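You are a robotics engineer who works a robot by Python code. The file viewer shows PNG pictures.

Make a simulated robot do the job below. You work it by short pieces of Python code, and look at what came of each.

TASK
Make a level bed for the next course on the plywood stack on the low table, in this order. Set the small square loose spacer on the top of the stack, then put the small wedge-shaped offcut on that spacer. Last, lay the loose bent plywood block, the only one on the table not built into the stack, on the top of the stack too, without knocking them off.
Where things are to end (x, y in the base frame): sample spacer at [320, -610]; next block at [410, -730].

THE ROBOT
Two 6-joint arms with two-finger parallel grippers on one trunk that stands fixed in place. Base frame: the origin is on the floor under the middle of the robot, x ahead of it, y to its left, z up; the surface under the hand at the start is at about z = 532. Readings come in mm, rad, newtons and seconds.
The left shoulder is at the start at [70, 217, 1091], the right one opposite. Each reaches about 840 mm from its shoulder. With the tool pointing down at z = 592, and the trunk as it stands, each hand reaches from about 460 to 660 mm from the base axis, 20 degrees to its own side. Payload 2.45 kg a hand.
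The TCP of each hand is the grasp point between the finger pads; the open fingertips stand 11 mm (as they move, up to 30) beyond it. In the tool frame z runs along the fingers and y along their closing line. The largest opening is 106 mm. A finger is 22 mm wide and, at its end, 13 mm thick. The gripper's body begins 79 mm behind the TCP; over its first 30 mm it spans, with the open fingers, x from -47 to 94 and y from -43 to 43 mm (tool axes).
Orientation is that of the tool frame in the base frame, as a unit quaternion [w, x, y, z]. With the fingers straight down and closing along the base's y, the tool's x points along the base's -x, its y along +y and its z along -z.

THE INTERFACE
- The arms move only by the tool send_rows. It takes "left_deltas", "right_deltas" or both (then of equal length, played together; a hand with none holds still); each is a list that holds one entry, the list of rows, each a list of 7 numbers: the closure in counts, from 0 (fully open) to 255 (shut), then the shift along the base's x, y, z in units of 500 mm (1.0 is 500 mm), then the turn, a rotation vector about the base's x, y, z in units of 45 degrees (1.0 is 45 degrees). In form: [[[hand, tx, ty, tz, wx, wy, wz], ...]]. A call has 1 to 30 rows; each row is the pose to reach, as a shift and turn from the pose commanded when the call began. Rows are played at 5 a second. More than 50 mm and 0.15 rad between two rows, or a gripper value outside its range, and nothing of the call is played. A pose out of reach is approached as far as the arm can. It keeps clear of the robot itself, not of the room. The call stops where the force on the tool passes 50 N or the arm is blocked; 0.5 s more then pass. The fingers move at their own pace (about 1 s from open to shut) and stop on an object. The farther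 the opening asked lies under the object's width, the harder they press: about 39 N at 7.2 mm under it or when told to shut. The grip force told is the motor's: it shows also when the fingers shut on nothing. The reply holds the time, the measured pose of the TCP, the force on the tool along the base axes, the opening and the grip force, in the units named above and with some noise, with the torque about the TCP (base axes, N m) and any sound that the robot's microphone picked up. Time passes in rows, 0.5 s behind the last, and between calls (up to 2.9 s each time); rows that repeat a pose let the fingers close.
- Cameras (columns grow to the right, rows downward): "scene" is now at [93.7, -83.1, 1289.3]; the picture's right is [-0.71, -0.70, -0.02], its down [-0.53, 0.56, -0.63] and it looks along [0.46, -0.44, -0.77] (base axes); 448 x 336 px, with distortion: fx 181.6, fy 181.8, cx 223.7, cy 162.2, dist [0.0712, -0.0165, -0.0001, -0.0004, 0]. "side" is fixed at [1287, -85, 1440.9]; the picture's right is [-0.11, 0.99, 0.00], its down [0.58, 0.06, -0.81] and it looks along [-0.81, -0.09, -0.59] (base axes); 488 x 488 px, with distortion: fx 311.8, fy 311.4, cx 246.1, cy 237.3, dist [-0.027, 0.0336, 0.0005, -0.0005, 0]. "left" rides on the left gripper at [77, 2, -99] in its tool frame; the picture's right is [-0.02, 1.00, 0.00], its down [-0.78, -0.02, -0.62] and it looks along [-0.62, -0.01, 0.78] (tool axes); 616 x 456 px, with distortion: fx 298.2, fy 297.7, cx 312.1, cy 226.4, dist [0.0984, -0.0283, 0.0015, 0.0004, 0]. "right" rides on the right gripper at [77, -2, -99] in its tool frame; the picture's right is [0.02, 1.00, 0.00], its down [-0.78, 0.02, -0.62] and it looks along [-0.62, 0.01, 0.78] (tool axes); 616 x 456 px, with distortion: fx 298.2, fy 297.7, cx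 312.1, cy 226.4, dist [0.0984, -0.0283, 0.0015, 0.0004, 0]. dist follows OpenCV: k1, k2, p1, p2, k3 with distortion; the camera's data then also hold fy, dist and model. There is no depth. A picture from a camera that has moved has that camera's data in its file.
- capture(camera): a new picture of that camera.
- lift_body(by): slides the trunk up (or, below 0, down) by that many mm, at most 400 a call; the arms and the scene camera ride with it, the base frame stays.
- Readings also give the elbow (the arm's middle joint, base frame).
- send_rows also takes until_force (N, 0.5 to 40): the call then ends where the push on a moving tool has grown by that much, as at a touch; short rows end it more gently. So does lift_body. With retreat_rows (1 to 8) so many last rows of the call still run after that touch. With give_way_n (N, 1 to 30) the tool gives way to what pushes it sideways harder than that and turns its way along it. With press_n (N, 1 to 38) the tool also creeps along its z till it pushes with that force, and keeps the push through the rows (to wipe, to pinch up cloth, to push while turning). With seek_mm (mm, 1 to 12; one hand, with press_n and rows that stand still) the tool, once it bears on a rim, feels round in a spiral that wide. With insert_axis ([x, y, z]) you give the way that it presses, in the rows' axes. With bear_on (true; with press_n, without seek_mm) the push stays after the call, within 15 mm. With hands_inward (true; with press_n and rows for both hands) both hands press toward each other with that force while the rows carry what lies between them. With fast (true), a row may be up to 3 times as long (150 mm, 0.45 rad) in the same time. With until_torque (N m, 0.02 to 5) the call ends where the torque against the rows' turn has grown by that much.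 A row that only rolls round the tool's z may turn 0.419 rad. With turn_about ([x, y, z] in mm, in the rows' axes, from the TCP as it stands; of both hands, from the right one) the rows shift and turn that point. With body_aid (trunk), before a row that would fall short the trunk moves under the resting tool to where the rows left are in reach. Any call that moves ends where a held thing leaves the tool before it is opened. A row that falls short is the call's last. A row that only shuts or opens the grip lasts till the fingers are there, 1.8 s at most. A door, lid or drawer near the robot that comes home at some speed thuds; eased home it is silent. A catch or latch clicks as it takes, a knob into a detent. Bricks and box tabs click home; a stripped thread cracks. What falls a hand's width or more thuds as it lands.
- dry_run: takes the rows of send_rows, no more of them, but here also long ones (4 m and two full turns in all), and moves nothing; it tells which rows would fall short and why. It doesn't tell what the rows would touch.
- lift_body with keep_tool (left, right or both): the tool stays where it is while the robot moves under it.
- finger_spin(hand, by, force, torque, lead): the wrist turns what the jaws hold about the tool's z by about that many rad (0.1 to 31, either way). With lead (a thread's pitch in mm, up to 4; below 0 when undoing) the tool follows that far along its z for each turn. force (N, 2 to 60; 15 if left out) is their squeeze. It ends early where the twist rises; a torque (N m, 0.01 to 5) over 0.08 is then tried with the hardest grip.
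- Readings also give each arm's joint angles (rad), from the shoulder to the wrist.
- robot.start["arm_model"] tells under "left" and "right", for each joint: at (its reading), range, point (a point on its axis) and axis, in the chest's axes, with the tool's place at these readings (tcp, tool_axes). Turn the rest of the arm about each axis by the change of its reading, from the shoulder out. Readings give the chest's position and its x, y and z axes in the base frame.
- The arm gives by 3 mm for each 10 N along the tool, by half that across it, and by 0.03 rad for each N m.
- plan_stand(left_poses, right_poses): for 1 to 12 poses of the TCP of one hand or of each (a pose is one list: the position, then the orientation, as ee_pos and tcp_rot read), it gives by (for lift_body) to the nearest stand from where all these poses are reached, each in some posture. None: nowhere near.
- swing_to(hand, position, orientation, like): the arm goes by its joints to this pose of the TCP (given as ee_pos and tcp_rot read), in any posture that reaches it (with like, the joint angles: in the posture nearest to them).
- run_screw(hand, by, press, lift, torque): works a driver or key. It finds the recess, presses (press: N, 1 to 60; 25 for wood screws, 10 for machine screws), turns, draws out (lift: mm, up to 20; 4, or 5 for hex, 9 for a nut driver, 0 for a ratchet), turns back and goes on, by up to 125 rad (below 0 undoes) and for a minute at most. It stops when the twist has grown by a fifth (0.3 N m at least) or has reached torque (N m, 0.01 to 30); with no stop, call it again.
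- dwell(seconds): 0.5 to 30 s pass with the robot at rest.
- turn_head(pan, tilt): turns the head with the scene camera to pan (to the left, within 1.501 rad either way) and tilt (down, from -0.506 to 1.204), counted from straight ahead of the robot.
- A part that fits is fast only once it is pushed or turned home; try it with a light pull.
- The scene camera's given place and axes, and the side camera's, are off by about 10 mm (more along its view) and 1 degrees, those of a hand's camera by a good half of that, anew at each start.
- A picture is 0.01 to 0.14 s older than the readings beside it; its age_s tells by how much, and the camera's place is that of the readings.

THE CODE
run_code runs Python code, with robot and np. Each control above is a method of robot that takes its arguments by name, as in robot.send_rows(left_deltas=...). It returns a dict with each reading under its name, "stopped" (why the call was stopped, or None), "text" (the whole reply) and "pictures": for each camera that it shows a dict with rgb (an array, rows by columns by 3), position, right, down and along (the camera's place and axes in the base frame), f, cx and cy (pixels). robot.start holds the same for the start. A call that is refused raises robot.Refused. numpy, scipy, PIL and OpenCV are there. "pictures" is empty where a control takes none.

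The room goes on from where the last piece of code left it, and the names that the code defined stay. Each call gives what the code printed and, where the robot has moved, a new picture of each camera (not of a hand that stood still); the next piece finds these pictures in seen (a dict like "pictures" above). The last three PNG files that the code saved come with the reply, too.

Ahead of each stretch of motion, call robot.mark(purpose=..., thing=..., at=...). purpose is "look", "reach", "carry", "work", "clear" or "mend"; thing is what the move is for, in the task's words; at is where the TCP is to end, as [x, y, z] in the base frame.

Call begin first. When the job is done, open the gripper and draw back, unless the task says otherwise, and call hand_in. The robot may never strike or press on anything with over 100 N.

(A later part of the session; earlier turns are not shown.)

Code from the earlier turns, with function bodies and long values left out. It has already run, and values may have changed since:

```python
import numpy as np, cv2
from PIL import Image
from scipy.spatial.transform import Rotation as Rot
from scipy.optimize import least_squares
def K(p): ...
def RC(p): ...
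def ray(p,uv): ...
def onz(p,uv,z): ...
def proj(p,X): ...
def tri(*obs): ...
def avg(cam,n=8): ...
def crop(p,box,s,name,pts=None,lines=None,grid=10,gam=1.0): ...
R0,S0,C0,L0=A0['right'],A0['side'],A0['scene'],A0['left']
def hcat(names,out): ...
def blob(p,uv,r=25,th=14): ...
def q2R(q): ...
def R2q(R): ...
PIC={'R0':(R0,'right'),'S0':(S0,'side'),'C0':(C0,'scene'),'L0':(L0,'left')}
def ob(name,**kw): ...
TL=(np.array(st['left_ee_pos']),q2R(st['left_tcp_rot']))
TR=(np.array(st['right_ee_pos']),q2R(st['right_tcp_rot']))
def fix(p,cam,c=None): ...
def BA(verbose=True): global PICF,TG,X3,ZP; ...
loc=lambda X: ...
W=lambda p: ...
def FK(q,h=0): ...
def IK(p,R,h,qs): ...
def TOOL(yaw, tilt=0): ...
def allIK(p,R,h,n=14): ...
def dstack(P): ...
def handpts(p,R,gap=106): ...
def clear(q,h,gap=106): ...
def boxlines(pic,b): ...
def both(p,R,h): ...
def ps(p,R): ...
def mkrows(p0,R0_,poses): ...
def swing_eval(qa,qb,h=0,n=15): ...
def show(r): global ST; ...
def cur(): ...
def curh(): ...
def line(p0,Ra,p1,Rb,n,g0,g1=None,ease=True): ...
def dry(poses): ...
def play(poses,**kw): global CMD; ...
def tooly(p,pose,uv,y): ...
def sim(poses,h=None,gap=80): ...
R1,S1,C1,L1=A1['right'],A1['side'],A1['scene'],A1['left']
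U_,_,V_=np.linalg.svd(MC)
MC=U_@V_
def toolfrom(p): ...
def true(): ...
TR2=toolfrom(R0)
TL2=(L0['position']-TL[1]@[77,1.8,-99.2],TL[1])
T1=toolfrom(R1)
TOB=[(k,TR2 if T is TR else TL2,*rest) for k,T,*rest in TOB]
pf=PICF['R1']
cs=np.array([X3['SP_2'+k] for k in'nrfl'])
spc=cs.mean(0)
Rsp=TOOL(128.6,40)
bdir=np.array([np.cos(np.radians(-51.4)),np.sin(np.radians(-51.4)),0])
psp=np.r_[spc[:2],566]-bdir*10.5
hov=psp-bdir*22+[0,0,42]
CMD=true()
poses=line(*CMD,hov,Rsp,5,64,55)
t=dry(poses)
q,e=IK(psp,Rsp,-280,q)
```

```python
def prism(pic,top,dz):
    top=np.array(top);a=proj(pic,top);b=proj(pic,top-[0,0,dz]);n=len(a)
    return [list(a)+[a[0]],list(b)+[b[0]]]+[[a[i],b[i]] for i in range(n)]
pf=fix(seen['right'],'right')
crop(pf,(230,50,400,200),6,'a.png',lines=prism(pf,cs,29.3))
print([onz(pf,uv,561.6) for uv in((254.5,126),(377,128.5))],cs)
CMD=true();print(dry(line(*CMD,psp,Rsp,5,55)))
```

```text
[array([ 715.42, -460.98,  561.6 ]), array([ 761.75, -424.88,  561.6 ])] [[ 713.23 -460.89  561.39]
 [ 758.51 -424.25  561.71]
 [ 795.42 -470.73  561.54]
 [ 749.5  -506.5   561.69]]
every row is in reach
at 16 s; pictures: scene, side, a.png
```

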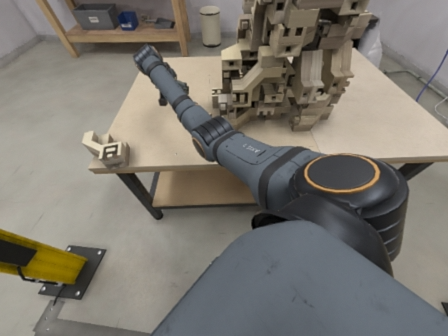

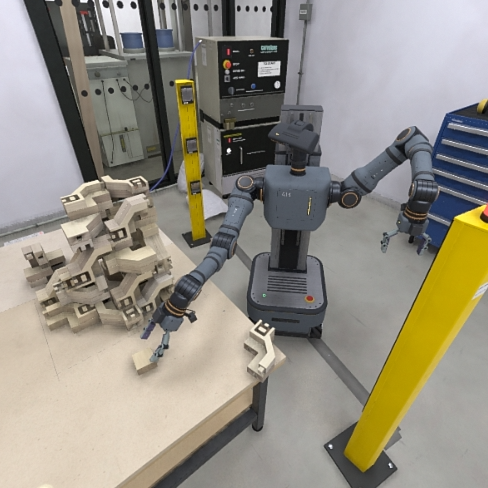

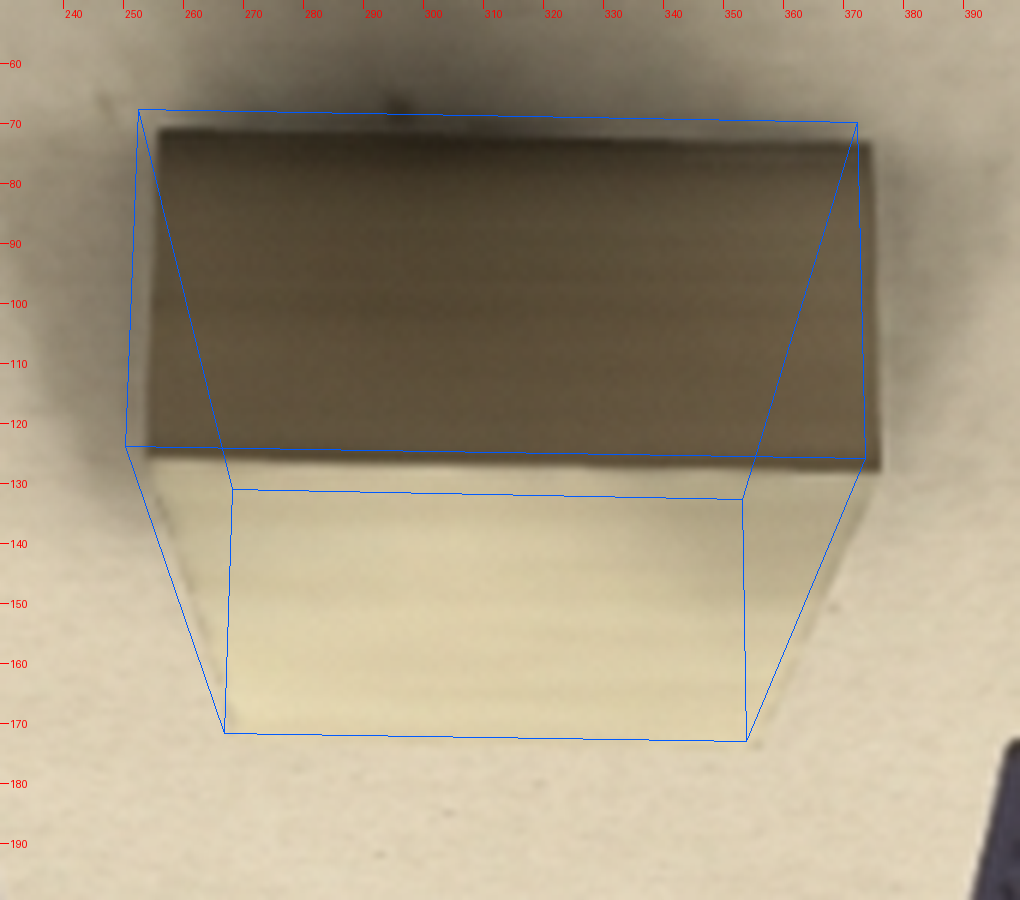

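```python
psp2=psp+[2,0,0]
play(line(*CMD,psp2,Rsp,5,55)+[(psp2,Rsp,55),(psp2,Rsp,160)])
G1=true();print(G1[0]-psp2,Rot.from_matrix(G1[1]@Rsp.T).as_rotvec(degrees=True))
RG1=avg('right',3)
```

```text
stopped None t 18.6 pos [747.6, -457.0, 565.6] rot [0.311, 0.405, 0.847, -0.148] F [0.7, -0.1, 0.1] M [0.02, 0.04, 0.0] gap 59.8 38.3 q [1.159, 0.201, 0.0, 0.513, -0.421, -1.162, 0.791] h -280.4
["right joints allow a turn about the tool's z of: [2.094, -3.665]"]
[-0.92  0.24 -0.34] [-0.28 -0.21  0.07]
at 19 s; pictures: scene, right, side
```

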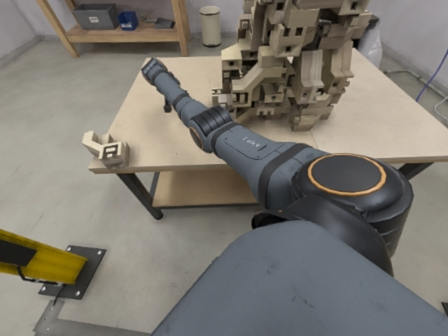

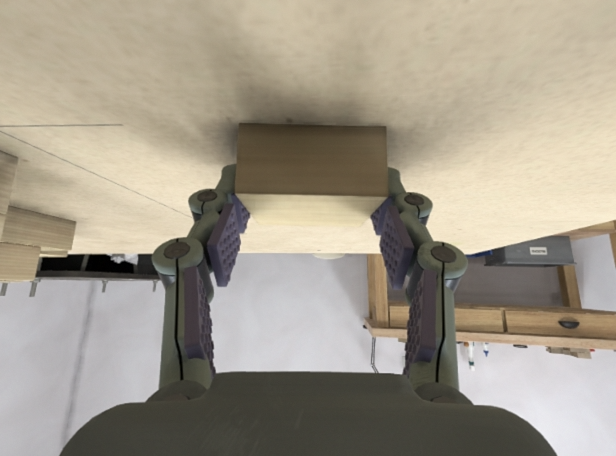

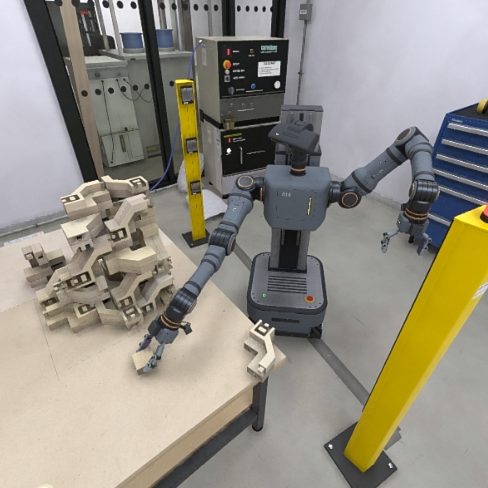

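```python
pf=fix(RG1,'right')
n1=[onz(pf,uv,532.3) for uv in((238.5,123),(386.5,126))];print(n1,np.linalg.norm(n1[0]-n1[1]))
spc2=(n1[0]+n1[1])/2+bdir*29.5;print(spc2)
off=G1[1].T@(spc2-G1[0]);print(off)
def Rz(d): return Rot.from_euler('z',d,degrees=True).as_matrix()
for yaw in(45,):
    Rp=Rz(yaw-128.6)@G1[1];pp=np.array([320,-610,950.])-Rp@off;print(pp)
    for h in(120,160,200,240,280,320):
        for dz in(0,40):
            q,e=IK(pp+[0,0,dz],Rp,h,[.1,.8,0,1.3,.4,-1.6,2]);print(yaw,h,dz,q,round(e))
```

```text
[array([ 714.19, -460.37,  532.3 ]), array([ 759.49, -424.  ,  532.3 ])] 58.09322262405134
[ 755.24 -465.24  532.3 ]
[13.66  0.06 32.16]
[ 327.31 -602.59  983.36]
45 120 0 [-0.1   1.51  0.    1.76  1.04 -2.01  2.45] 17
45 120 40 [-0.38  1.99  0.    1.68  1.51 -1.74  2.53] 0
45 160 0 [-0.09  1.36  0.    1.73  0.88 -2.01  2.41] 19
45 160 40 [-0.1   1.51  0.    1.76  1.04 -2.01  2.45] 17
45 200 0 [-0.06  1.18  0.    1.68  0.69 -2.01  2.33] 20
45 200 40 [-0.09  1.36  0.    1.74  0.88 -2.01  2.41] 20
45 240 0 [ 0.01  0.98  0.    1.58  0.43 -2.01  2.21] 15
45 240 40 [-0.06  1.18  0.    1.68  0.69 -2.01  2.33] 20
45 280 0 [ 0.11  0.8   0.    1.43  0.19 -2.01  2.11] 1
45 280 40 [ 0.01  0.98  0.    1.58  0.43 -2.01  2.21] 16
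45 320 0 [ 0.13  0.72  0.    1.32  0.1  -1.92  2.1 ] 0
45 320 40 [ 0.11  0.8   0.    1.43  0.19 -2.01  2.11] 1
at 19 s; pictures: none, as the robot has not moved
```

```python
for yaw in(45,52,60,70,80,90,105):
    Rp=Rz(yaw-128.6)@G1[1];pp=np.array([320,-610,950.])-Rp@off
    for h in(240,280,320,360):
        o=[]
        for dz in(0,35):
            q,e=IK(pp+[0,0,dz],Rp,h,[.1,.8,0,1.3,.4,-1.6,2]);o+=[q,round(e)]
        print(yaw,h,*o)
```

```text
45 240 [ 0.01  0.98  0.    1.58  0.43 -2.01  2.21] 15 [-0.05  1.16  0.    1.67  0.66 -2.01  2.32] 20
45 280 [ 0.11  0.8   0.    1.43  0.19 -2.01  2.11] 1 [ 0.03  0.95  0.    1.56  0.39 -2.01  2.2 ] 14
45 320 [ 0.13  0.72  0.    1.32  0.1  -1.92  2.1 ] 0 [ 0.11  0.78  0.    1.42  0.17 -2.    2.11] 0
45 360 [ 0.16  0.64  0.    1.19  0.02 -1.81  2.1 ] 0 [ 0.13  0.7   0.    1.31  0.09 -1.91  2.1 ] 0
52 240 [-0.01  0.97  0.    1.62  0.37 -2.01  2.13] 6 [-0.07  1.14  0.    1.71  0.59 -2.01  2.23] 11
52 280 [ 0.03  0.83  0.    1.52  0.2  -1.97  2.07] 0 [ 0.    0.94  0.    1.61  0.34 -2.01  2.11] 5
52 320 [ 0.05  0.74  0.    1.41  0.11 -1.88  2.05] 0 [ 0.04  0.81  0.    1.51  0.19 -1.96  2.06] 0
52 360 [ 0.08  0.66  0.    1.29  0.02 -1.78  2.04] 0 [ 0.06  0.73  0.    1.4   0.09 -1.87  2.04] 0
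60 240 [-0.08  1.01  0.    1.7   0.38 -1.97  2.07] 0 [-0.09  1.12  0.    1.76  0.52 -2.    2.13] 0
60 280 [-0.06  0.88  0.    1.61  0.24 -1.9   2.03] 0 [-0.07  0.99  0.    1.69  0.36 -1.96  2.06] 0
60 320 [-0.04  0.77  0.    1.51  0.13 -1.82  1.99] 0 [-0.06  0.86  0.    1.6   0.22 -1.9   2.02] 0
60 360 [-0.    0.68  0.    1.39  0.03 -1.73  1.97] 0 [-0.03  0.76  0.    1.5   0.11 -1.81  1.99] 0
70 240 [-0.24  1.16  0.    1.8   0.51 -1.82  2.1 ] 0 [-0.33  1.42  0.    1.86  0.77 -1.76  2.24] 0
70 280 [-0.19  0.98  0.    1.72  0.31 -1.8   2.  ] 0 [-0.23  1.13  0.    1.8   0.47 -1.83  2.08] 0
70 320 [-0.16  0.84  0.    1.62  0.16 -1.73  1.94] 0 [-0.19  0.96  0.    1.71  0.29 -1.79  1.99] 0
70 360 [-0.12  0.72  0.    1.5   0.04 -1.65  1.9 ] 0 [-0.15  0.82  0.    1.61  0.14 -1.72  1.93] 0
80 240 [-0.55  1.57  0.    1.89  0.78 -1.51  2.3 ] 2 [-0.46  1.57  0.    1.91  0.81 -1.62  2.25] 13
80 280 [-0.36  1.13  0.    1.82  0.41 -1.65  2.03] 0 [-0.52  1.51  0.    1.89  0.73 -1.53  2.26] 0
80 320 [-0.29  0.93  0.    1.72  0.22 -1.62  1.92] 0 [-0.34  1.1   0.    1.81  0.38 -1.65  2.01] 0
80 360 [-0.23  0.79  0.    1.6   0.08 -1.55  1.85] 0 [-0.28  0.91  0.    1.71  0.2  -1.61  1.9 ] 0
90 240 [-0.59  1.57  0.    1.92  0.69 -1.47  2.22] 16 [-0.49  1.57  0.    1.94  0.74 -1.59  2.16] 28
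90 280 [-0.69  1.57  0.    1.9   0.64 -1.33  2.28] 0 [-0.6   1.57  0.    1.92  0.69 -1.46  2.23] 14
90 320 [-0.44  1.07  0.    1.8   0.29 -1.47  1.93] 0 [-0.58  1.39  0.    1.89  0.53 -1.42  2.14] 0
90 360 [-0.36  0.87  0.    1.68  0.11 -1.43  1.82] 0 [-0.43  1.03  0.    1.79  0.26 -1.47  1.91] 0
105 240 [-0.65  1.57  0.    1.96  0.56 -1.41  2.11] 39 [-0.55  1.57  0.    1.98  0.62 -1.53  2.04] 51
105 280 [-0.76  1.57  0.    1.93  0.49 -1.26  2.19] 22 [-0.67  1.57  0.    1.96  0.55 -1.39  2.12] 37
105 320 [-0.85  1.57  0.    1.88  0.43 -1.12  2.25] 1 [-0.77  1.57  0.    1.92  0.49 -1.25  2.19] 19
105 360 [-0.57  1.05  0.    1.77  0.17 -1.2   1.83] 0 [-0.76  1.42  0.    1.88  0.37 -1.16  2.12] 0
at 19 s; pictures: none, as the robot has not moved
```

```python
Rp=Rz(47-128.6)@G1[1];pp=np.array([320,-610,950.])-Rp@off
mid=np.array([490,-540,1018.]);Rm=Rz(100-128.6)@G1[1]
ok=True
for h in(120,200,280,350):
    q,e=IK(mid,Rm,h,[.5,.6,0,1.3,.1,-1.6,1.2]);print(h,q,round(e),clear(q,h,60));ok&=e<1
robot.mark(purpose='carry',thing='small square loose spacer',at=[float(round(x)) for x in pp])
show(robot.lift_body(by=400));CMD=true();print(CMD[0]-G1[0])
poses=line(*CMD,mid,Rm,8,160);sim(poses,gap=60);print(dry(poses))
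```

```text
120 [ 0.48  0.65  0.    1.75 -0.09 -2.01  1.1 ] 0 {'hand': 77, 'wrist': 166, 'fore': 126, 'up': 135}
200 [ 0.33  0.61  0.    1.69 -0.11 -1.84  1.2 ] 0 {'hand': 77, 'wrist': 166, 'fore': 163, 'up': 181}
280 [ 0.25  0.52  0.    1.57 -0.19 -1.66  1.27] 0 {'hand': 77, 'wrist': 166, 'fore': 199, 'up': 235}
350 [ 0.23  0.44  0.    1.4  -0.27 -1.48  1.32] 0 {'hand': 77, 'wrist': 166, 'fore': 225, 'up': 284}
stopped None t 23.9 pos [747.5, -458.1, 963.8] rot [0.312, 0.405, 0.846, -0.149] F [-0.2, 0.5, -0.8] M [0.04, 0.0, 0.0] gap 59.8 38.6 q [1.185, 0.187, 0.0, 0.464, -0.44, -1.145, 0.81] h 120.3
[  0.25   0.14 399.39]
sim [(0, 206), (0, 183), (0, 159), (0, 134), (0, 107), (0, 87), (0, 78), (0, 77)] [ 0.48  0.65  0.    1.75 -0.09 -2.01  1.1 ]
every row is in reach
at 24 s; pictures: scene, right, left, side
```

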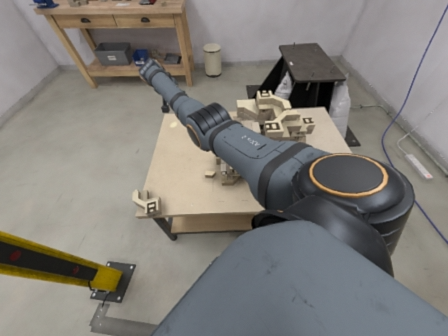

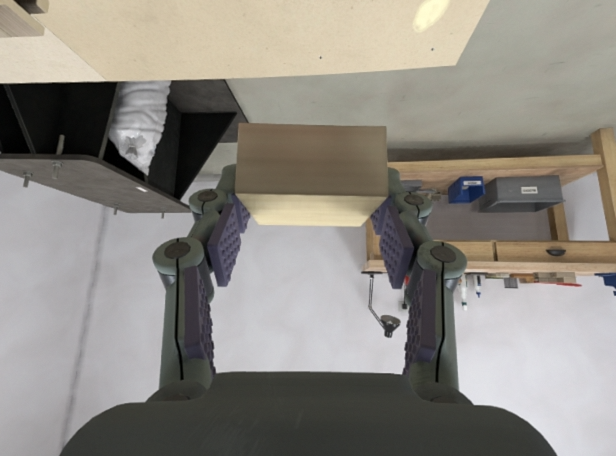

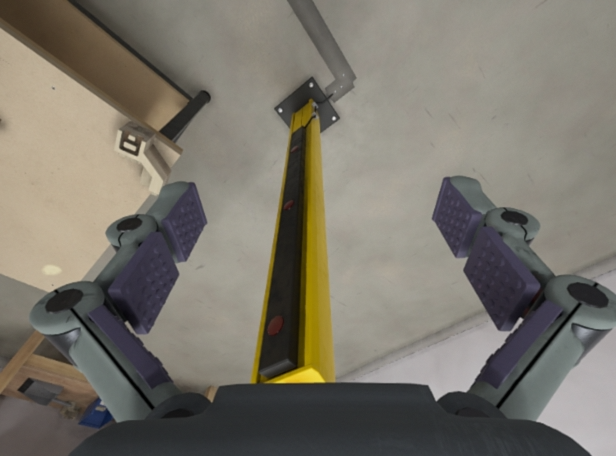

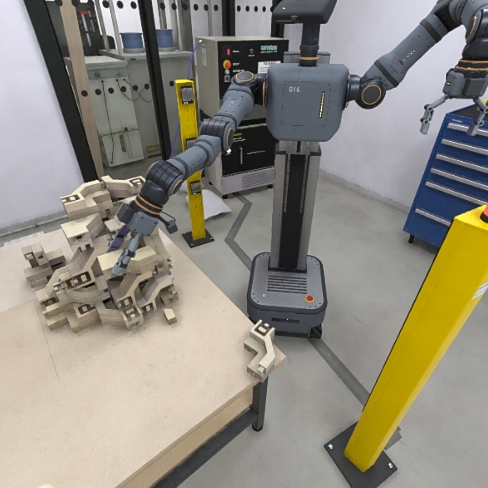

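```python
C2=avg('scene',4);L2=avg('left',4)
mid=np.array([505,-538,1010.]);Rm=Rz(106-128.6)@G1[1]
poses=line(*CMD,mid,Rm,7,160);sim(poses,gap=60)
play(poses)
show(robot.lift_body(by=230,keep_tool='right'));CMD=true();print(CMD[0]-mid)
hovp=pp+[0,0,28]
poses=line(*CMD,hovp,Rp,10,160);sim(poses,gap=60);t=dry(poses);print(t)
if 'short' not in t and np.linalg.norm(CMD[0]-mid)<8:
    play(poses);print(true()[0]-hovp)
```

```text
sim [(0, 203), (0, 177), (0, 149), (0, 121), (0, 93), (0, 76), (0, 71)] [ 0.46  0.65  0.    1.74 -0.05 -1.93  1.04]
stopped None t 25.9 pos [504.1, -537.8, 1009.0] rot [0.269, 0.564, 0.753, -0.206] F [0.6, 0.4, -1.2] M [0.04, 0.0, -0.01] gap 59.8 39.2 q [0.457, 0.663, 0.0, 1.744, -0.031, -1.932, 1.044] h 119.7
["right joints allow a turn about the tool's z of: [1.745, -4.014]"]
stopped None t 29.8 pos [502.5, -537.5, 1009.1] rot [0.27, 0.564, 0.753, -0.207] F [-0.3, 0.1, -0.5] M [-0.02, 0.03, 0.03] gap 59.8 38.6 q [0.223, 0.447, 0.0, 1.379, -0.239, -1.391, 1.243] h 349.9
[-0.77 -0.04  0.15]
sim [(0, 70), (0, 69), (0, 69), (0, 57), (0, 47), (0, 41), (0, 41), (0, 41), (0, 41), (0, 41)] [ 0.11  0.72  0.    1.34  0.09 -1.9   2.08]
every row is in reach
stopped None t 32.4 pos [325.0, -602.8, 1011.7] rot [0.135, 0.862, 0.372, -0.317] F [-0.3, 0.1, -0.9] M [0.0, -0.01, 0.02] gap 59.8 39.2 q [0.101, 0.724, 0.0, 1.349, 0.106, -1.904, 2.093] h 349.8
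["right joints allow a turn about the tool's z of: [0.873, -5.061]"]
[-2.46  0.42  1.13]
at 32 s; pictures: scene, right, left, side
```

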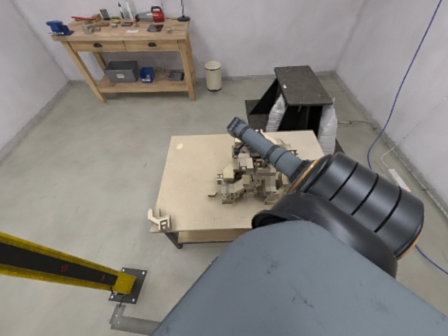

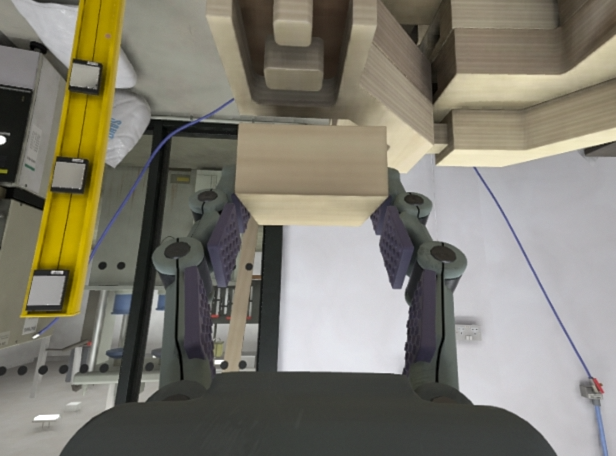

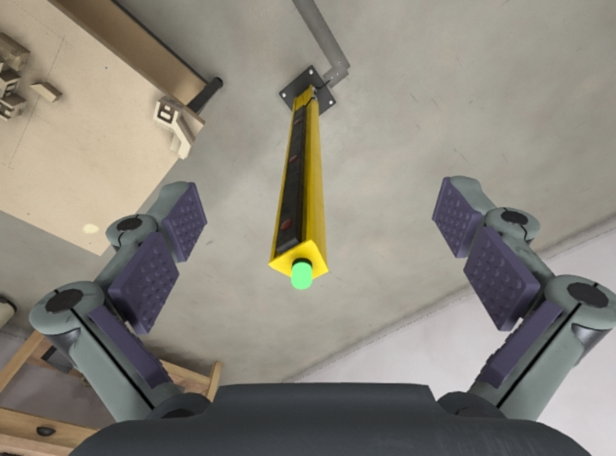

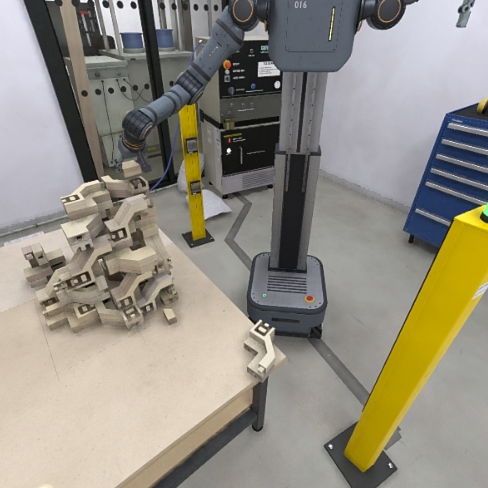

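```python
R2=avg('right',5);pf=fix(R2,'right');Rf=PICF['R0']
Btop=np.array([onz(Rf,uv,950) for uv in[(95,64.7),(120.5,85),(103,113.5),(119.5,149),(163.5,179.5),(142,203.5),(99,177.7),(109.5,163),(76,96.7)]])
Atop=np.array([onz(Rf,uv,950) for uv in[(84.7,38),(96,16.7),(142.5,57),(185,57.7),(218,10.3),(264.3,61.5),(231.5,101),(208,79.5),(132.5,78.3)]])
sq=lambda c,yaw,w=29.5:np.array(c)+np.array([[w,w,0],[w,-w,0],[-w,-w,0],[-w,w,0]])@Rz(yaw).T
cl=lambda pic,P:[list(proj(pic,np.vstack([P,P[:1]])))]
crop(pf,(180,0,616,240),3,'a.png',lines=cl(pf,Atop)+cl(pf,Btop),pts=proj(pf,sq([320,-610,950],47)),grid=20)
crop(Rf,(60,0,300,220),4,'b.png',lines=cl(Rf,sq([320,-610,950],47)),pts=proj(Rf,[[320,-610,950],[410,-730,950]]))
print(Atop,Btop)
T2=toolfrom(R2);print(Rot.from_matrix(T2[1]@Rp.T).as_rotvec(degrees=True))
```

```text
[[ 315.52 -725.8   950.  ]
 [ 297.15 -706.99  950.  ]
 [ 329.18 -674.54  950.  ]
 [ 327.44 -630.53  950.  ]
 [ 285.85 -588.18  950.  ]
 [ 327.18 -546.67  950.  ]
 [ 368.8  -588.26  950.  ]
 [ 347.27 -610.73  950.  ]
 [ 350.34 -692.32  950.  ]] [[ 339.23 -726.27  950.  ]
 [ 357.91 -707.74  950.  ]
 [ 390.31 -739.51  950.  ]
 [ 434.15 -737.81  950.  ]
 [ 476.67 -696.46  950.  ]
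 [ 517.97 -737.92  950.  ]
 [ 477.1  -779.74  950.  ]
 [ 454.44 -757.68  950.  ]
 [ 373.01 -760.99  950.  ]]
[ 0.1  -0.01 -0.51]
at 32 s; pictures: a.png, b.png
```

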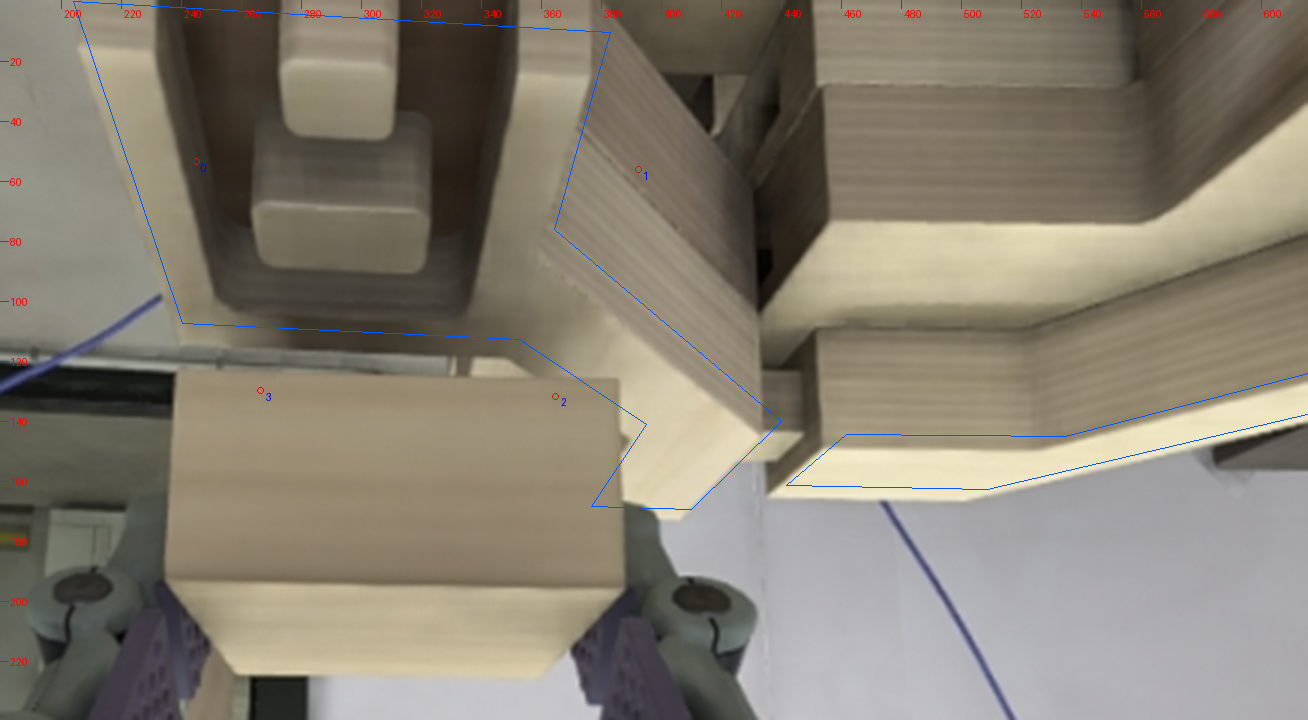

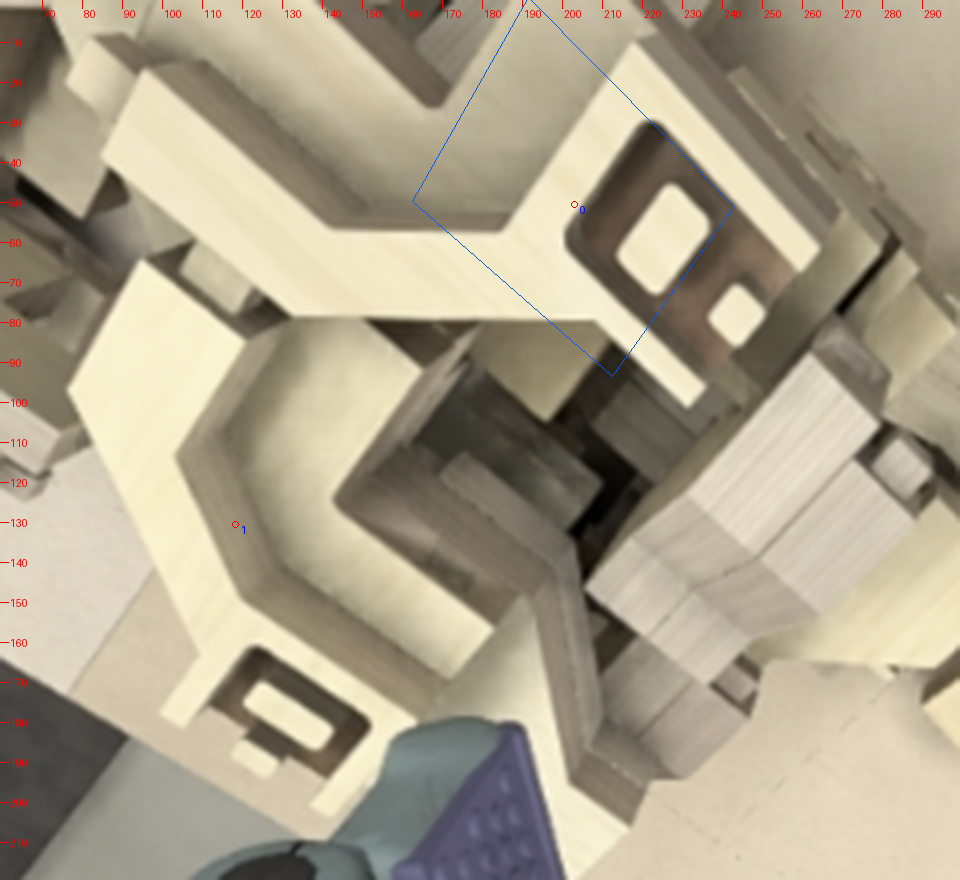

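```python
o2={'A_pr1':(205.5,14),'A_pr2':(376,23),'A_sock':(239.7,114),'A_bo':(434,143.5),'B_endo':(435,164.5),'B_endi':(454,148.5),'A_endo':(406.5,172.5),'A_t1':(293,78.5),'A_t2':(292,33)}
Xs=np.array([X3[k] for k in o2]);uv=np.array(list(o2.values()))
s=least_squares(lambda d:(proj(pf,Xs+d)-uv).ravel(),np.zeros(3));print(s.x,s.fun)
PIC['R2']=(R2,'right')
for k,v in o2.items(): ob(k,R2=v)
BA(('A_','B_','W_','N_'))
```

```text
[-4.5  -2.88 -0.1 ] [ 0.   -0.04 -1.05  0.83  0.66 -1.27  0.27  0.39  1.69 -0.51  1.32 -0.48
 -0.54 -0.66 -0.38  0.79 -0.54 -0.04]
cost 37.33686990411166 423 {'right': array([ 0.44,  2.74, -9.05, -0.13, -0.01,  0.17]), 'side': array([ 0.45,  2.36, 13.15,  0.2 , -0.19, -0.77]), 'scene': array([ 2.1 ,  8.52, -9.97, -0.71,  0.47,  1.07]), 'left': array([-1.96,  3.45, -3.73, -0.06, -0.23, -0.15])} {'F': np.float64(21.22283827910437), 'N': np.float64(592.6722853223989), 'SP': np.float64(562.7220615765119), 'T': np.float64(533.4839261352413), 'W': np.float64(562.2546464798562), 'top': np.float64(951.420834165248)} [[ 12.73  66.49 -52.78]
 [ 12.76  65.63 -20.7 ]
 [ 10.92  53.66  10.38]]
A_sock [ 283.75 -588.39  951.67] {'R0': [-0.2, -0.0], 'S0': [0.6, -0.2], 'C0': [0.2, -0.3], 'R2': [0.0, -0.2]}
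A_pr1 [ 325.42 -546.82  951.41] {'R0': [-0.2, 0.1], 'S0': [0.2, 0.2], 'C0': [0.5, -0.2], 'R2': [-0.1, -0.0]}
A_pr2 [ 367.15 -588.37  951.28] {'R0': [0.0, 0.1], 'S0': [-0.5, -0.2], 'C0': [-0.2, 0.0], 'R2': [-0.1, 0.0]}
A_endo [ 313.65 -726.64  951.55] {'R0': [-0.3, 0.3], 'S0': [-0.0, 0.1], 'C0': [-0.4, 0.1], 'R2': [-0.3, -0.2]}
A_endi [ 295.14 -707.63  951.39] {'R0': [-0.1, 0.1], 'S0': [0.5, 0.0], 'C0': [0.3, 0.1]}
A_bo [ 348.3  -692.57  951.27] {'R0': [0.2, -0.1], 'S0': [-0.2, 0.1], 'C0': [-0.1, 0.4], 'R2': [0.1, 0.3]}
A_t1 [ 324.98 -588.51  951.11] {'R0': [-0.1, 0.3], 'S0': [0.2, 0.1], 'C0': [0.0, 0.2], 'R2': [-0.1, 0.1]}
A_t2 [ 342.37 -571.3   951.42] {'R0': [-0.1, -0.0], 'S0': [-0.4, -0.1], 'C0': [-0.3, -0.1], 'R2': [-0.1, -0.0]}
B_t1 [ 474.51 -738.4   951.54] {'R0': [0.1, -0.0], 'S0': [-0.2, 0.1], 'C0': [0.1, 0.2]}
B_endo [ 336.52 -726.35  951.51] {'R0': [0.1, -0.7], 'S0': [0.3, -0.1], 'C0': [-0.5, -0.2], 'R2': [0.4, 0.0]}
B_endi [ 355.47 -707.73  951.55] {'R0': [0.2, -0.4], 'S0': [0.1, 0.2], 'C0': [0.5, -0.2], 'R2': [0.2, 0.0]}
B_bi [ 388.47 -739.96  951.34] {'R0': [0.1, 0.0], 'S0': [-0.1, -0.1], 'C0': [0.5, -0.2]}
B_bi2 [ 432.36 -738.17  951.43] {'R0': [0.1, 0.0], 'S0': [-0.3, -0.2], 'C0': [0.3, 0.2]}
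N_sock [ 633.75 -146.94  592.68] {'R0': [-0.5, 0.4], 'S0': [0.0, -0.3], 'C0': [-0.5, 1.1], 'L0': [-0.0, -0.1]}
N_pr1 [ 582.56 -115.44  592.69] {'R0': [0.0, 0.1], 'S0': [-0.0, 0.1], 'C0': [-0.2, -0.3], 'L0': [-0.0, -0.3]}
N_pr2 [613.72 -65.   592.63] {'R0': [0.2, -0.1], 'S0': [-0.2, 0.1], 'C0': [-0.1, -0.3], 'L0': [0.0, -0.0]}
N_t1 [ 623.2  -105.95  592.69] {'R0': [-0.0, 0.1], 'S0': [0.1, -0.0], 'C0': [0.1, -0.1], 'L0': [0.0, -0.1]}
N_t2 [602.45 -93.12 592.64] {'R0': [0.1, 0.1], 'S0': [0.1, -0.1], 'C0': [0.1, -0.2], 'L0': [0.0, -0.1]}
N_bi2 [665.04 -95.89 592.85] {'R0': [-0.1, -0.2], 'S0': [-0.1, 0.1], 'C0': [0.1, 0.1], 'L0': [0.2, -0.0]}
N_bi [707.17 -83.87 592.58] {'S0': [-0.0, -0.3], 'C0': [0.1, 0.1], 'L0': [0.1, 0.3]}
N_bo [718.78 -58.97 592.77] {'S0': [-0.1, 0.1], 'C0': [0.2, 0.2], 'L0': [0.1, 0.0]}
N_bo2 [639.56 -80.31 592.53] {'S0': [0.0, -0.3], 'C0': [-0.1, 0.1], 'L0': [-0.0, 0.2]}
W_tip [ 554.02 -472.68  562.24] {'R0': [0.2, 0.1], 'S0': [-0.5, -0.2], 'C0': [-0.0, 0.4]}
W_ob [ 550.2  -438.37  562.23] {'R0': [-0.0, 0.1], 'S0': [0.1, -0.1], 'C0': [0.1, 0.1]}
W_r [ 582.98 -413.81  562.27] {'R0': [-0.3, 0.0], 'S0': [0.4, 0.0], 'C0': [-0.1, -0.1]}
W_f [ 600.38 -435.27  562.29] {'R0': [-0.2, -0.2], 'S0': [-0.1, -0.0], 'C0': [-0.6, 0.1]}
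at 32 s; pictures: none, as the robot has not moved
```

```python
def lower(target,Rt,g,start_slow=6,over=5,step=1.4,F=3):
    # target: true TCP pose at expected touch
    t,R=true();d=np.array(target)-t;base=CMD[0]+d;Rc=Rt@R.T@CMD[1]
    top=base+[0,0,start_slow];n=max(2,int(np.ceil(np.linalg.norm(top-CMD[0])/5)))
    poses=line(*CMD,top,Rc,n,g,ease=False)+[(base+[0,0,z],Rc,g) for z in np.arange(start_slow-step,-over-.01,-step)]
    r=play(poses,until_force=F);t,R=true();print('at',t,t-target);return r
pp=np.array([322,-608,951.])-Rp@off
r=lower(pp,Rp,160)
```

```text
stopped stopped in row 10 (right hand): the force on the tool changed by as much as was asked; the commanded pose now lies on the row's line, as far along as the tool got t 35.0 pos [331.3, -601.1, 987.1] rot [0.138, 0.861, 0.375, -0.315] F [0.2, 0.2, -0.3] M [0.01, 0.01, 0.04] gap 59.8 38.9 q [0.14, 0.66, 0.0, 1.255, 0.033, -1.836, 2.079] h 349.8
["right joints allow a turn about the tool's z of: [0.873, -5.061]", "stopped in row 10 (right hand): the force on the tool changed by as much as was asked; the commanded pose now lies on the row's line, as far along as the tool got"]
at [ 331.66 -599.74  987.39] [2.61 0.6  3.04]
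at 35 s; pictures: scene, right, side
```

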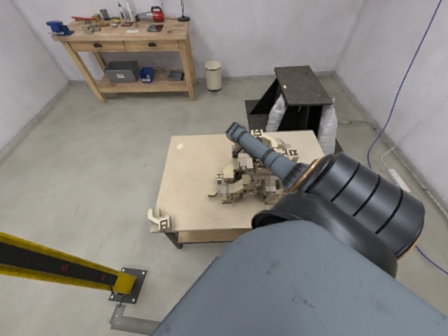

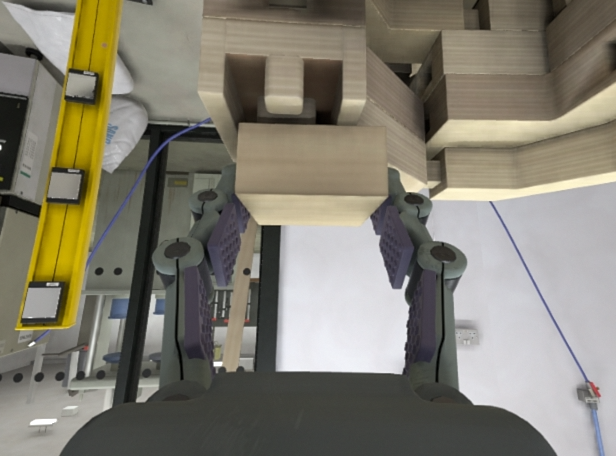

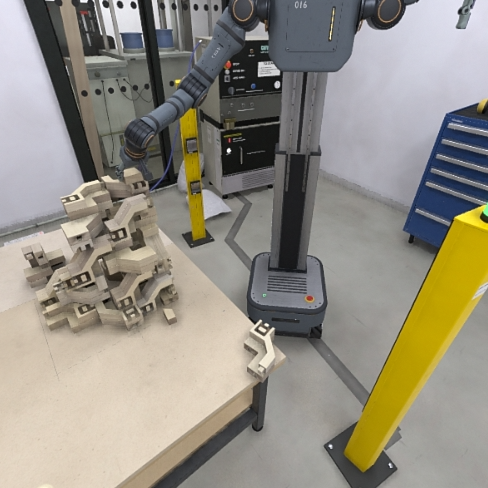

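```python
R3=avg('right',4);pf=fix(R3,'right')
crop(pf,(180,40,450,230),5,'a.png',pts=proj(pf,[X3[k] for k in('A_pr1','A_pr2','A_t2','A_sock','A_bo')]),grid=20)
```

```text
at 35 s; pictures: a.png
```

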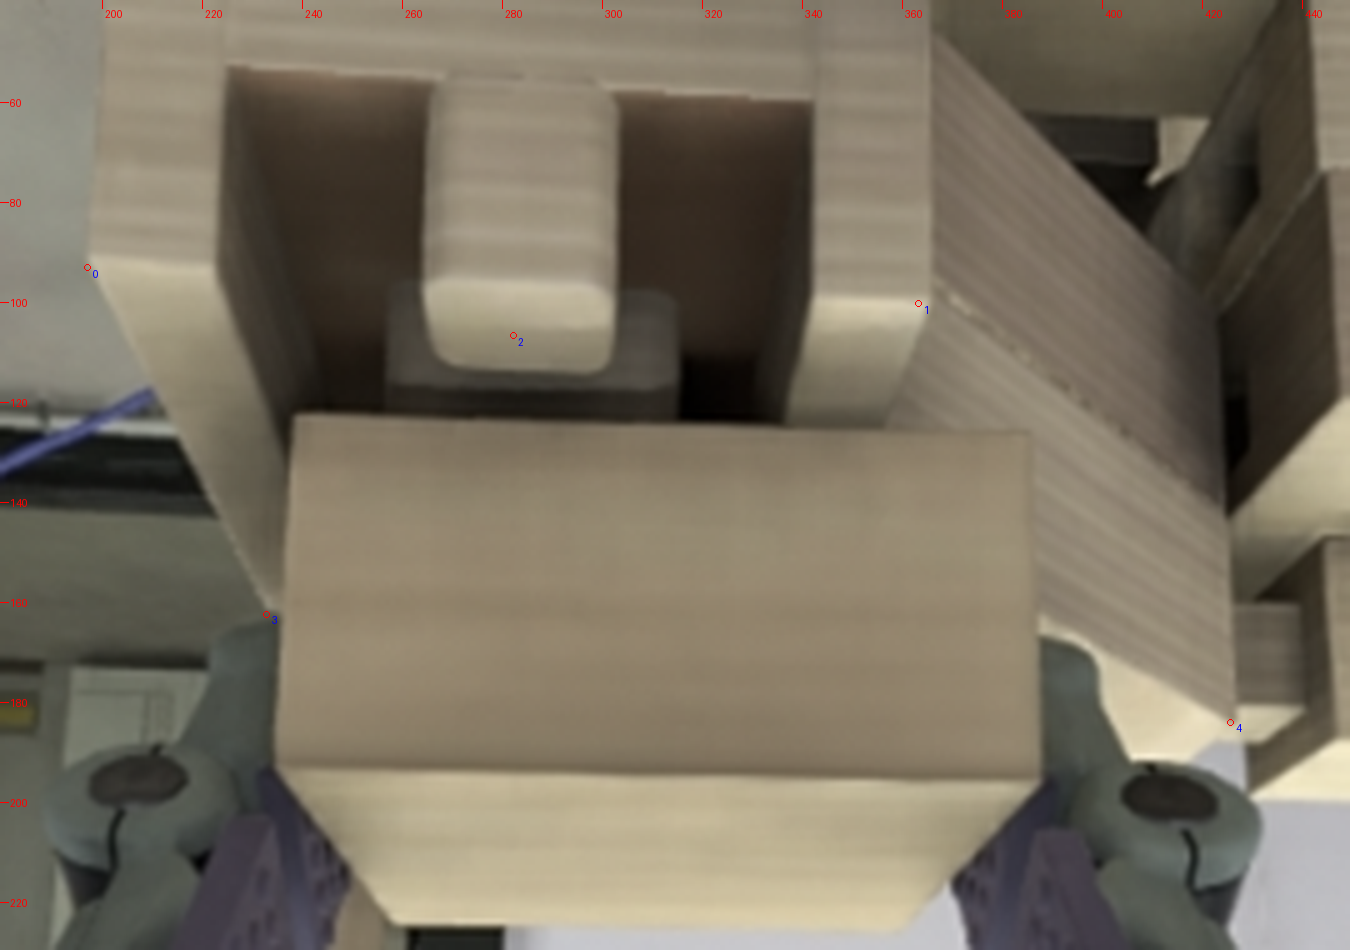

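```python
wc=np.array([572.5,-441,0.])
for t in(15,18,20,22,25):
    R=TOOL(38,t);p=wc+[0,0,550]-R[:,2]*19
    for h in(-170,-210,-250):
        q,e=IK(p,R,h,[.8,.4,0,1,.3,-1.6,2]);q2,e2=IK(p+[0,0,55],R,h,q);print('w',t,h,q,round(e),clear(q,h,56),q2[5].round(2))
    R=TOOL(45,t);p=np.array([323,-607,1000])-R[:,2]*19
    for h in(350,372):
        for dz in(0,25):
            q,e=IK(p+[0,0,dz],R,h,[.1,1,0,1.3,.7,-1.6,2]);print('  wP',t,h,dz,q,round(e))
    print(dry(line(*CMD,p+[0,0,25],R,6,160)))
```

```text
w 15 -170 [ 0.95  0.31  0.    0.68 -0.05 -1.82  2.2 ] 0 {'hand': 40, 'wrist': 61, 'fore': 54, 'up': 118} -1.96
w 15 -210 [ 0.96  0.32  0.    0.78 -0.05 -1.93  2.18] 0 {'hand': 40, 'wrist': 61, 'fore': 45, 'up': 112} -2.01
w 15 -250 [ 1.01  0.33  0.    0.81 -0.07 -2.01  2.16] 3 {'hand': 41, 'wrist': 62, 'fore': 37, 'up': 103} -2.01
  wP 15 350 0 [-0.21  1.16  0.    1.49  0.96 -1.52  2.31] 0
  wP 15 350 25 [-0.28  1.29  0.    1.54  1.09 -1.48  2.36] 0
  wP 15 372 0 [-0.16  1.07  0.    1.43  0.87 -1.52  2.26] 0
  wP 15 372 25 [-0.21  1.17  0.    1.49  0.97 -1.52  2.31] 0
every row is in reach
w 18 -170 [ 1.01  0.29  0.    0.56 -0.12 -1.79  2.21] 0 {'hand': 46, 'wrist': 68, 'fore': 63, 'up': 122} -1.95
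w 18 -210 [ 1.01  0.3   0.    0.69 -0.12 -1.91  2.18] 0 {'hand': 46, 'wrist': 68, 'fore': 55, 'up': 114} -2.01
w 18 -250 [ 1.04  0.3   0.    0.75 -0.13 -2.01  2.16] 1 {'hand': 46, 'wrist': 68, 'fore': 45, 'up': 104} -2.01
  wP 18 350 0 [-0.14  1.09  0.    1.48  0.85 -1.6   2.29] 0
  wP 18 350 25 [-0.19  1.2   0.    1.53  0.96 -1.6   2.34] 0
  wP 18 372 0 [-0.11  1.01  0.    1.42  0.76 -1.59  2.25] 0
  wP 18 372 25 [-0.15  1.1   0.    1.48  0.86 -1.6   2.3 ] 0
every row is in reach
w 20 -170 [ 1.06  0.27  0.    0.46 -0.17 -1.76  2.21] 0 {'hand': 47, 'wrist': 72, 'fore': 69, 'up': 127} -1.94
w 20 -210 [ 1.04  0.28  0.    0.62 -0.16 -1.9   2.18] 0 {'hand': 47, 'wrist': 72, 'fore': 62, 'up': 116} -2.01
w 20 -250 [ 1.07  0.29  0.    0.7  -0.18 -2.    2.15] 0 {'hand': 47, 'wrist': 72, 'fore': 51, 'up': 106} -2.01
  wP 20 350 0 [-0.11  1.05  0.    1.47  0.78 -1.65  2.28] 0
  wP 20 350 25 [-0.14  1.14  0.    1.52  0.88 -1.66  2.32] 0
  wP 20 372 0 [-0.08  0.97  0.    1.42  0.7  -1.63  2.24] 0
  wP 20 372 25 [-0.11  1.06  0.    1.48  0.79 -1.65  2.28] 0
every row is in reach
w 22 -170 [ 1.17  0.26  0.    0.27 -0.22 -1.69  2.23] 0 {'hand': 48, 'wrist': 76, 'fore': 76, 'up': 129} -1.92
w 22 -210 [ 1.09  0.27  0.    0.54 -0.21 -1.88  2.19] 0 {'hand': 48, 'wrist': 76, 'fore': 69, 'up': 118} -2.01
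w 22 -250 [ 1.1   0.27  0.    0.64 -0.22 -1.99  2.15] 0 {'hand': 48, 'wrist': 76, 'fore': 57, 'up': 108} -2.01
  wP 22 350 0 [-0.08  1.01  0.    1.46  0.7  -1.7   2.26] 0
  wP 22 350 25 [-0.1   1.09  0.    1.52  0.8  -1.71  2.31] 0
  wP 22 372 0 [-0.05  0.94  0.    1.41  0.63 -1.67  2.23] 0
  wP 22 372 25 [-0.08  1.01  0.    1.47  0.71 -1.7   2.27] 0
every row is in reach
w 25 -170 [ 1.2   0.24  0.    0.19 -0.27 -1.67  2.25] 5 {'hand': 49, 'wrist': 79, 'fore': 84, 'up': 133} -1.87
w 25 -210 [ 1.19  0.25  0.    0.33 -0.28 -1.81  2.21] 0 {'hand': 49, 'wrist': 82, 'fore': 82, 'up': 126} -1.99
w 25 -250 [ 1.16  0.25  0.    0.51 -0.28 -1.96  2.16] 0 {'hand': 49, 'wrist': 82, 'fore': 67, 'up': 112} -2.01
  wP 25 350 0 [-0.03  0.95  0.    1.45  0.6  -1.76  2.24] 0
  wP 25 350 25 [-0.05  1.02  0.    1.5   0.68 -1.79  2.28] 0
  wP 25 372 0 [-0.01  0.89  0.    1.39  0.53 -1.72  2.21] 0
  wP 25 372 25 [-0.03  0.95  0.    1.45  0.61 -1.76  2.24] 0
every row is in reach
at 35 s; pictures: scene, side
```

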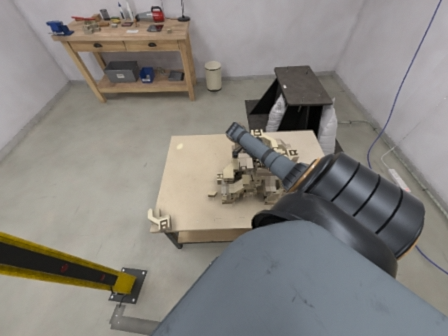

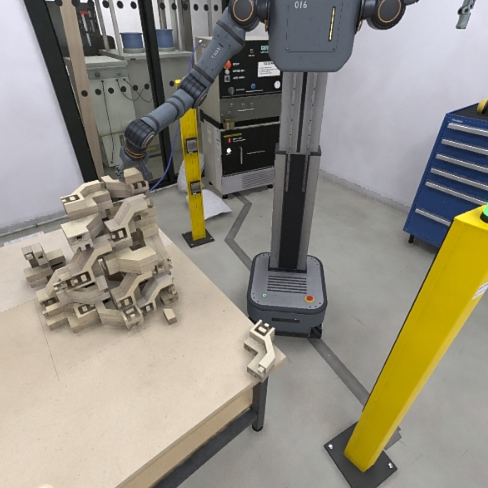

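```python
from scipy.interpolate import PchipInterpolator
def curve(keys,ns):
    # keys: list of (p,R,g) incl. start; ns: rows per leg
    T=np.r_[0,np.cumsum(ns)];R0_=keys[0][1]
    V=np.array([np.r_[p,Rot.from_matrix(R@R0_.T).as_rotvec(),g] for p,R,g in keys]);f=PchipInterpolator(T,V)
    return [(v[:3],Rot.from_rotvec(v[3:6]).as_matrix()@R0_,float(np.clip(v[6],0,255))) for v in f(np.arange(1,T[-1]+1))]
Rw=TOOL(38,15);pw=np.array([572.5,-441,550])-Rw[:,2]*19;print(pw)
CMD=true();p0,Ra=CMD
up=p0+[22,22,42]
robot.mark(purpose='clear',thing='small square loose spacer',at=[float(round(x)) for x in up])
keys=[(p0-[0,0,1],Ra,62),(up,Ra,62),(np.array([450,-515,1075.]),TOOL(42,28),90),(pw+[4,3,544],Rw,120)]
poses=[(p0-[0,0,1],Ra,160),(p0-[0,0,1],Ra,62)]+curve(keys,[4,4,6])
sim(poses);t=dry(poses);print(t)
if 'short' not in t: play(poses)
```

```text
[ 576.38 -437.97  568.35]
sim [(0, 16), (0, 16), (0, 27), (0, 37), (0, 48), (0, 59), (2, 71), (9, 90), (12, 116), (12, 132), (9, 151), (5, 170), (0, 188), (0, 206), (0, 223), (0, 241)] [ 1.01  0.28  0.    0.65 -0.08 -1.85  2.21]
right hand would fall short: row 9, 10, 11, 12 (row 9: joint 5 at its end (1 is at the shoulder); short by 13.0 mm and 0.017 rad; another posture of the arm reaches the last pose; with body_aid the robot looks for a place from which the rows are in reach)
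at 35 s; pictures: scene, side
```

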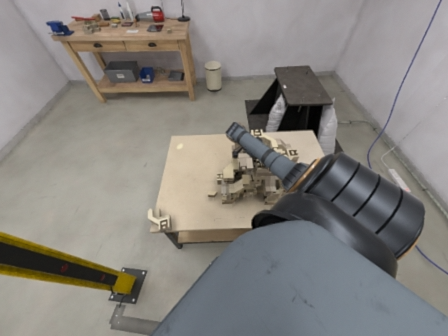

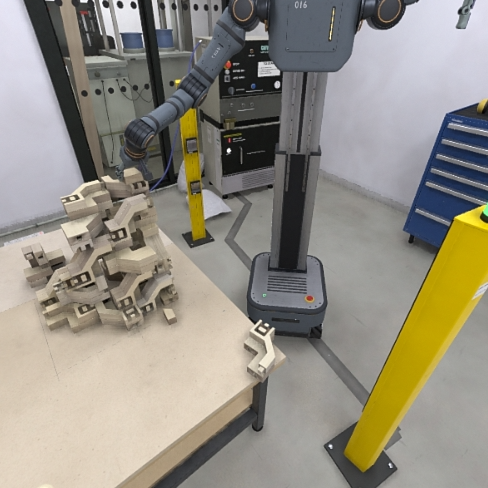

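```python
keys=[(p0-[0,0,1],Ra,62),(up,TOOL(47,32),62),(np.array([450,-515,1055.]),TOOL(43,20),90),(pw+[4,3,544],Rw,120)]
poses=[(p0-[0,0,1],Ra,160),(p0-[0,0,1],Ra,62)]+curve(keys,[4,4,5])
sim(poses);t=dry(poses);print(t)
if 'short' not in t:
    play(poses[:6]);R4=avg('right',4);S4=avg('side',4)
    robot.mark(purpose='reach',thing='small wedge-shaped offcut',at=[float(round(x)) for x in pw])
    play(poses[6:]);print(true()[0]-CMD[0])
    Image.fromarray(R4['rgb']).save('a.png')
    q=np.array(ST['right_joint angles']);print([clear(q,h,56) for h in(100,0,-50,-100,-150)])
```

```text
sim [(0, 16), (0, 16), (0, 29), (0, 40), (0, 50), (0, 59), (0, 69), (0, 87), (0, 107), (0, 121), (0, 139), (0, 159), (0, 184), (0, 211), (0, 241)] [ 1.01  0.28  0.    0.65 -0.08 -1.85  2.21]
every row is in reach
stopped None t 37.1 pos [351.7, -579.4, 1028.8] rot [0.109, 0.88, 0.388, -0.251] F [-0.6, -0.3, -0.2] M [-0.02, -0.01, 0.02] gap 80.2 0.0 q [0.124, 0.757, 0.0, 1.424, 0.269, -1.918, 2.122] h 349.8
["right joints allow a turn about the tool's z of: [0.873, -5.061]"]
stopped None t 39.6 pos [580.3, -435.9, 1111.6] rot [0.042, 0.936, 0.327, -0.122] F [-0.1, 0.4, -0.3] M [0.02, 0.01, 0.0] gap 55.5 0.0 q [0.983, 0.291, 0.0, 0.696, -0.068, -1.864, 2.199] h 348.5
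["right joints allow a turn about the tool's z of: [0.698, -5.061]"]
[-0.82 -1.71 -0.74]
[{'hand': 108, 'wrist': 178, 'fore': 150, 'up': 168}, {'hand': 77, 'wrist': 124, 'fore': 102, 'up': 128}, {'hand': 74, 'wrist': 97, 'fore': 98, 'up': 125}, {'hand': 61, 'wrist': 83, 'fore': 96, 'up': 126}, {'hand': 59, 'wrist': 83, 'fore': 72, 'up': 126}]
at 40 s; pictures: scene, right, side, a.png
```

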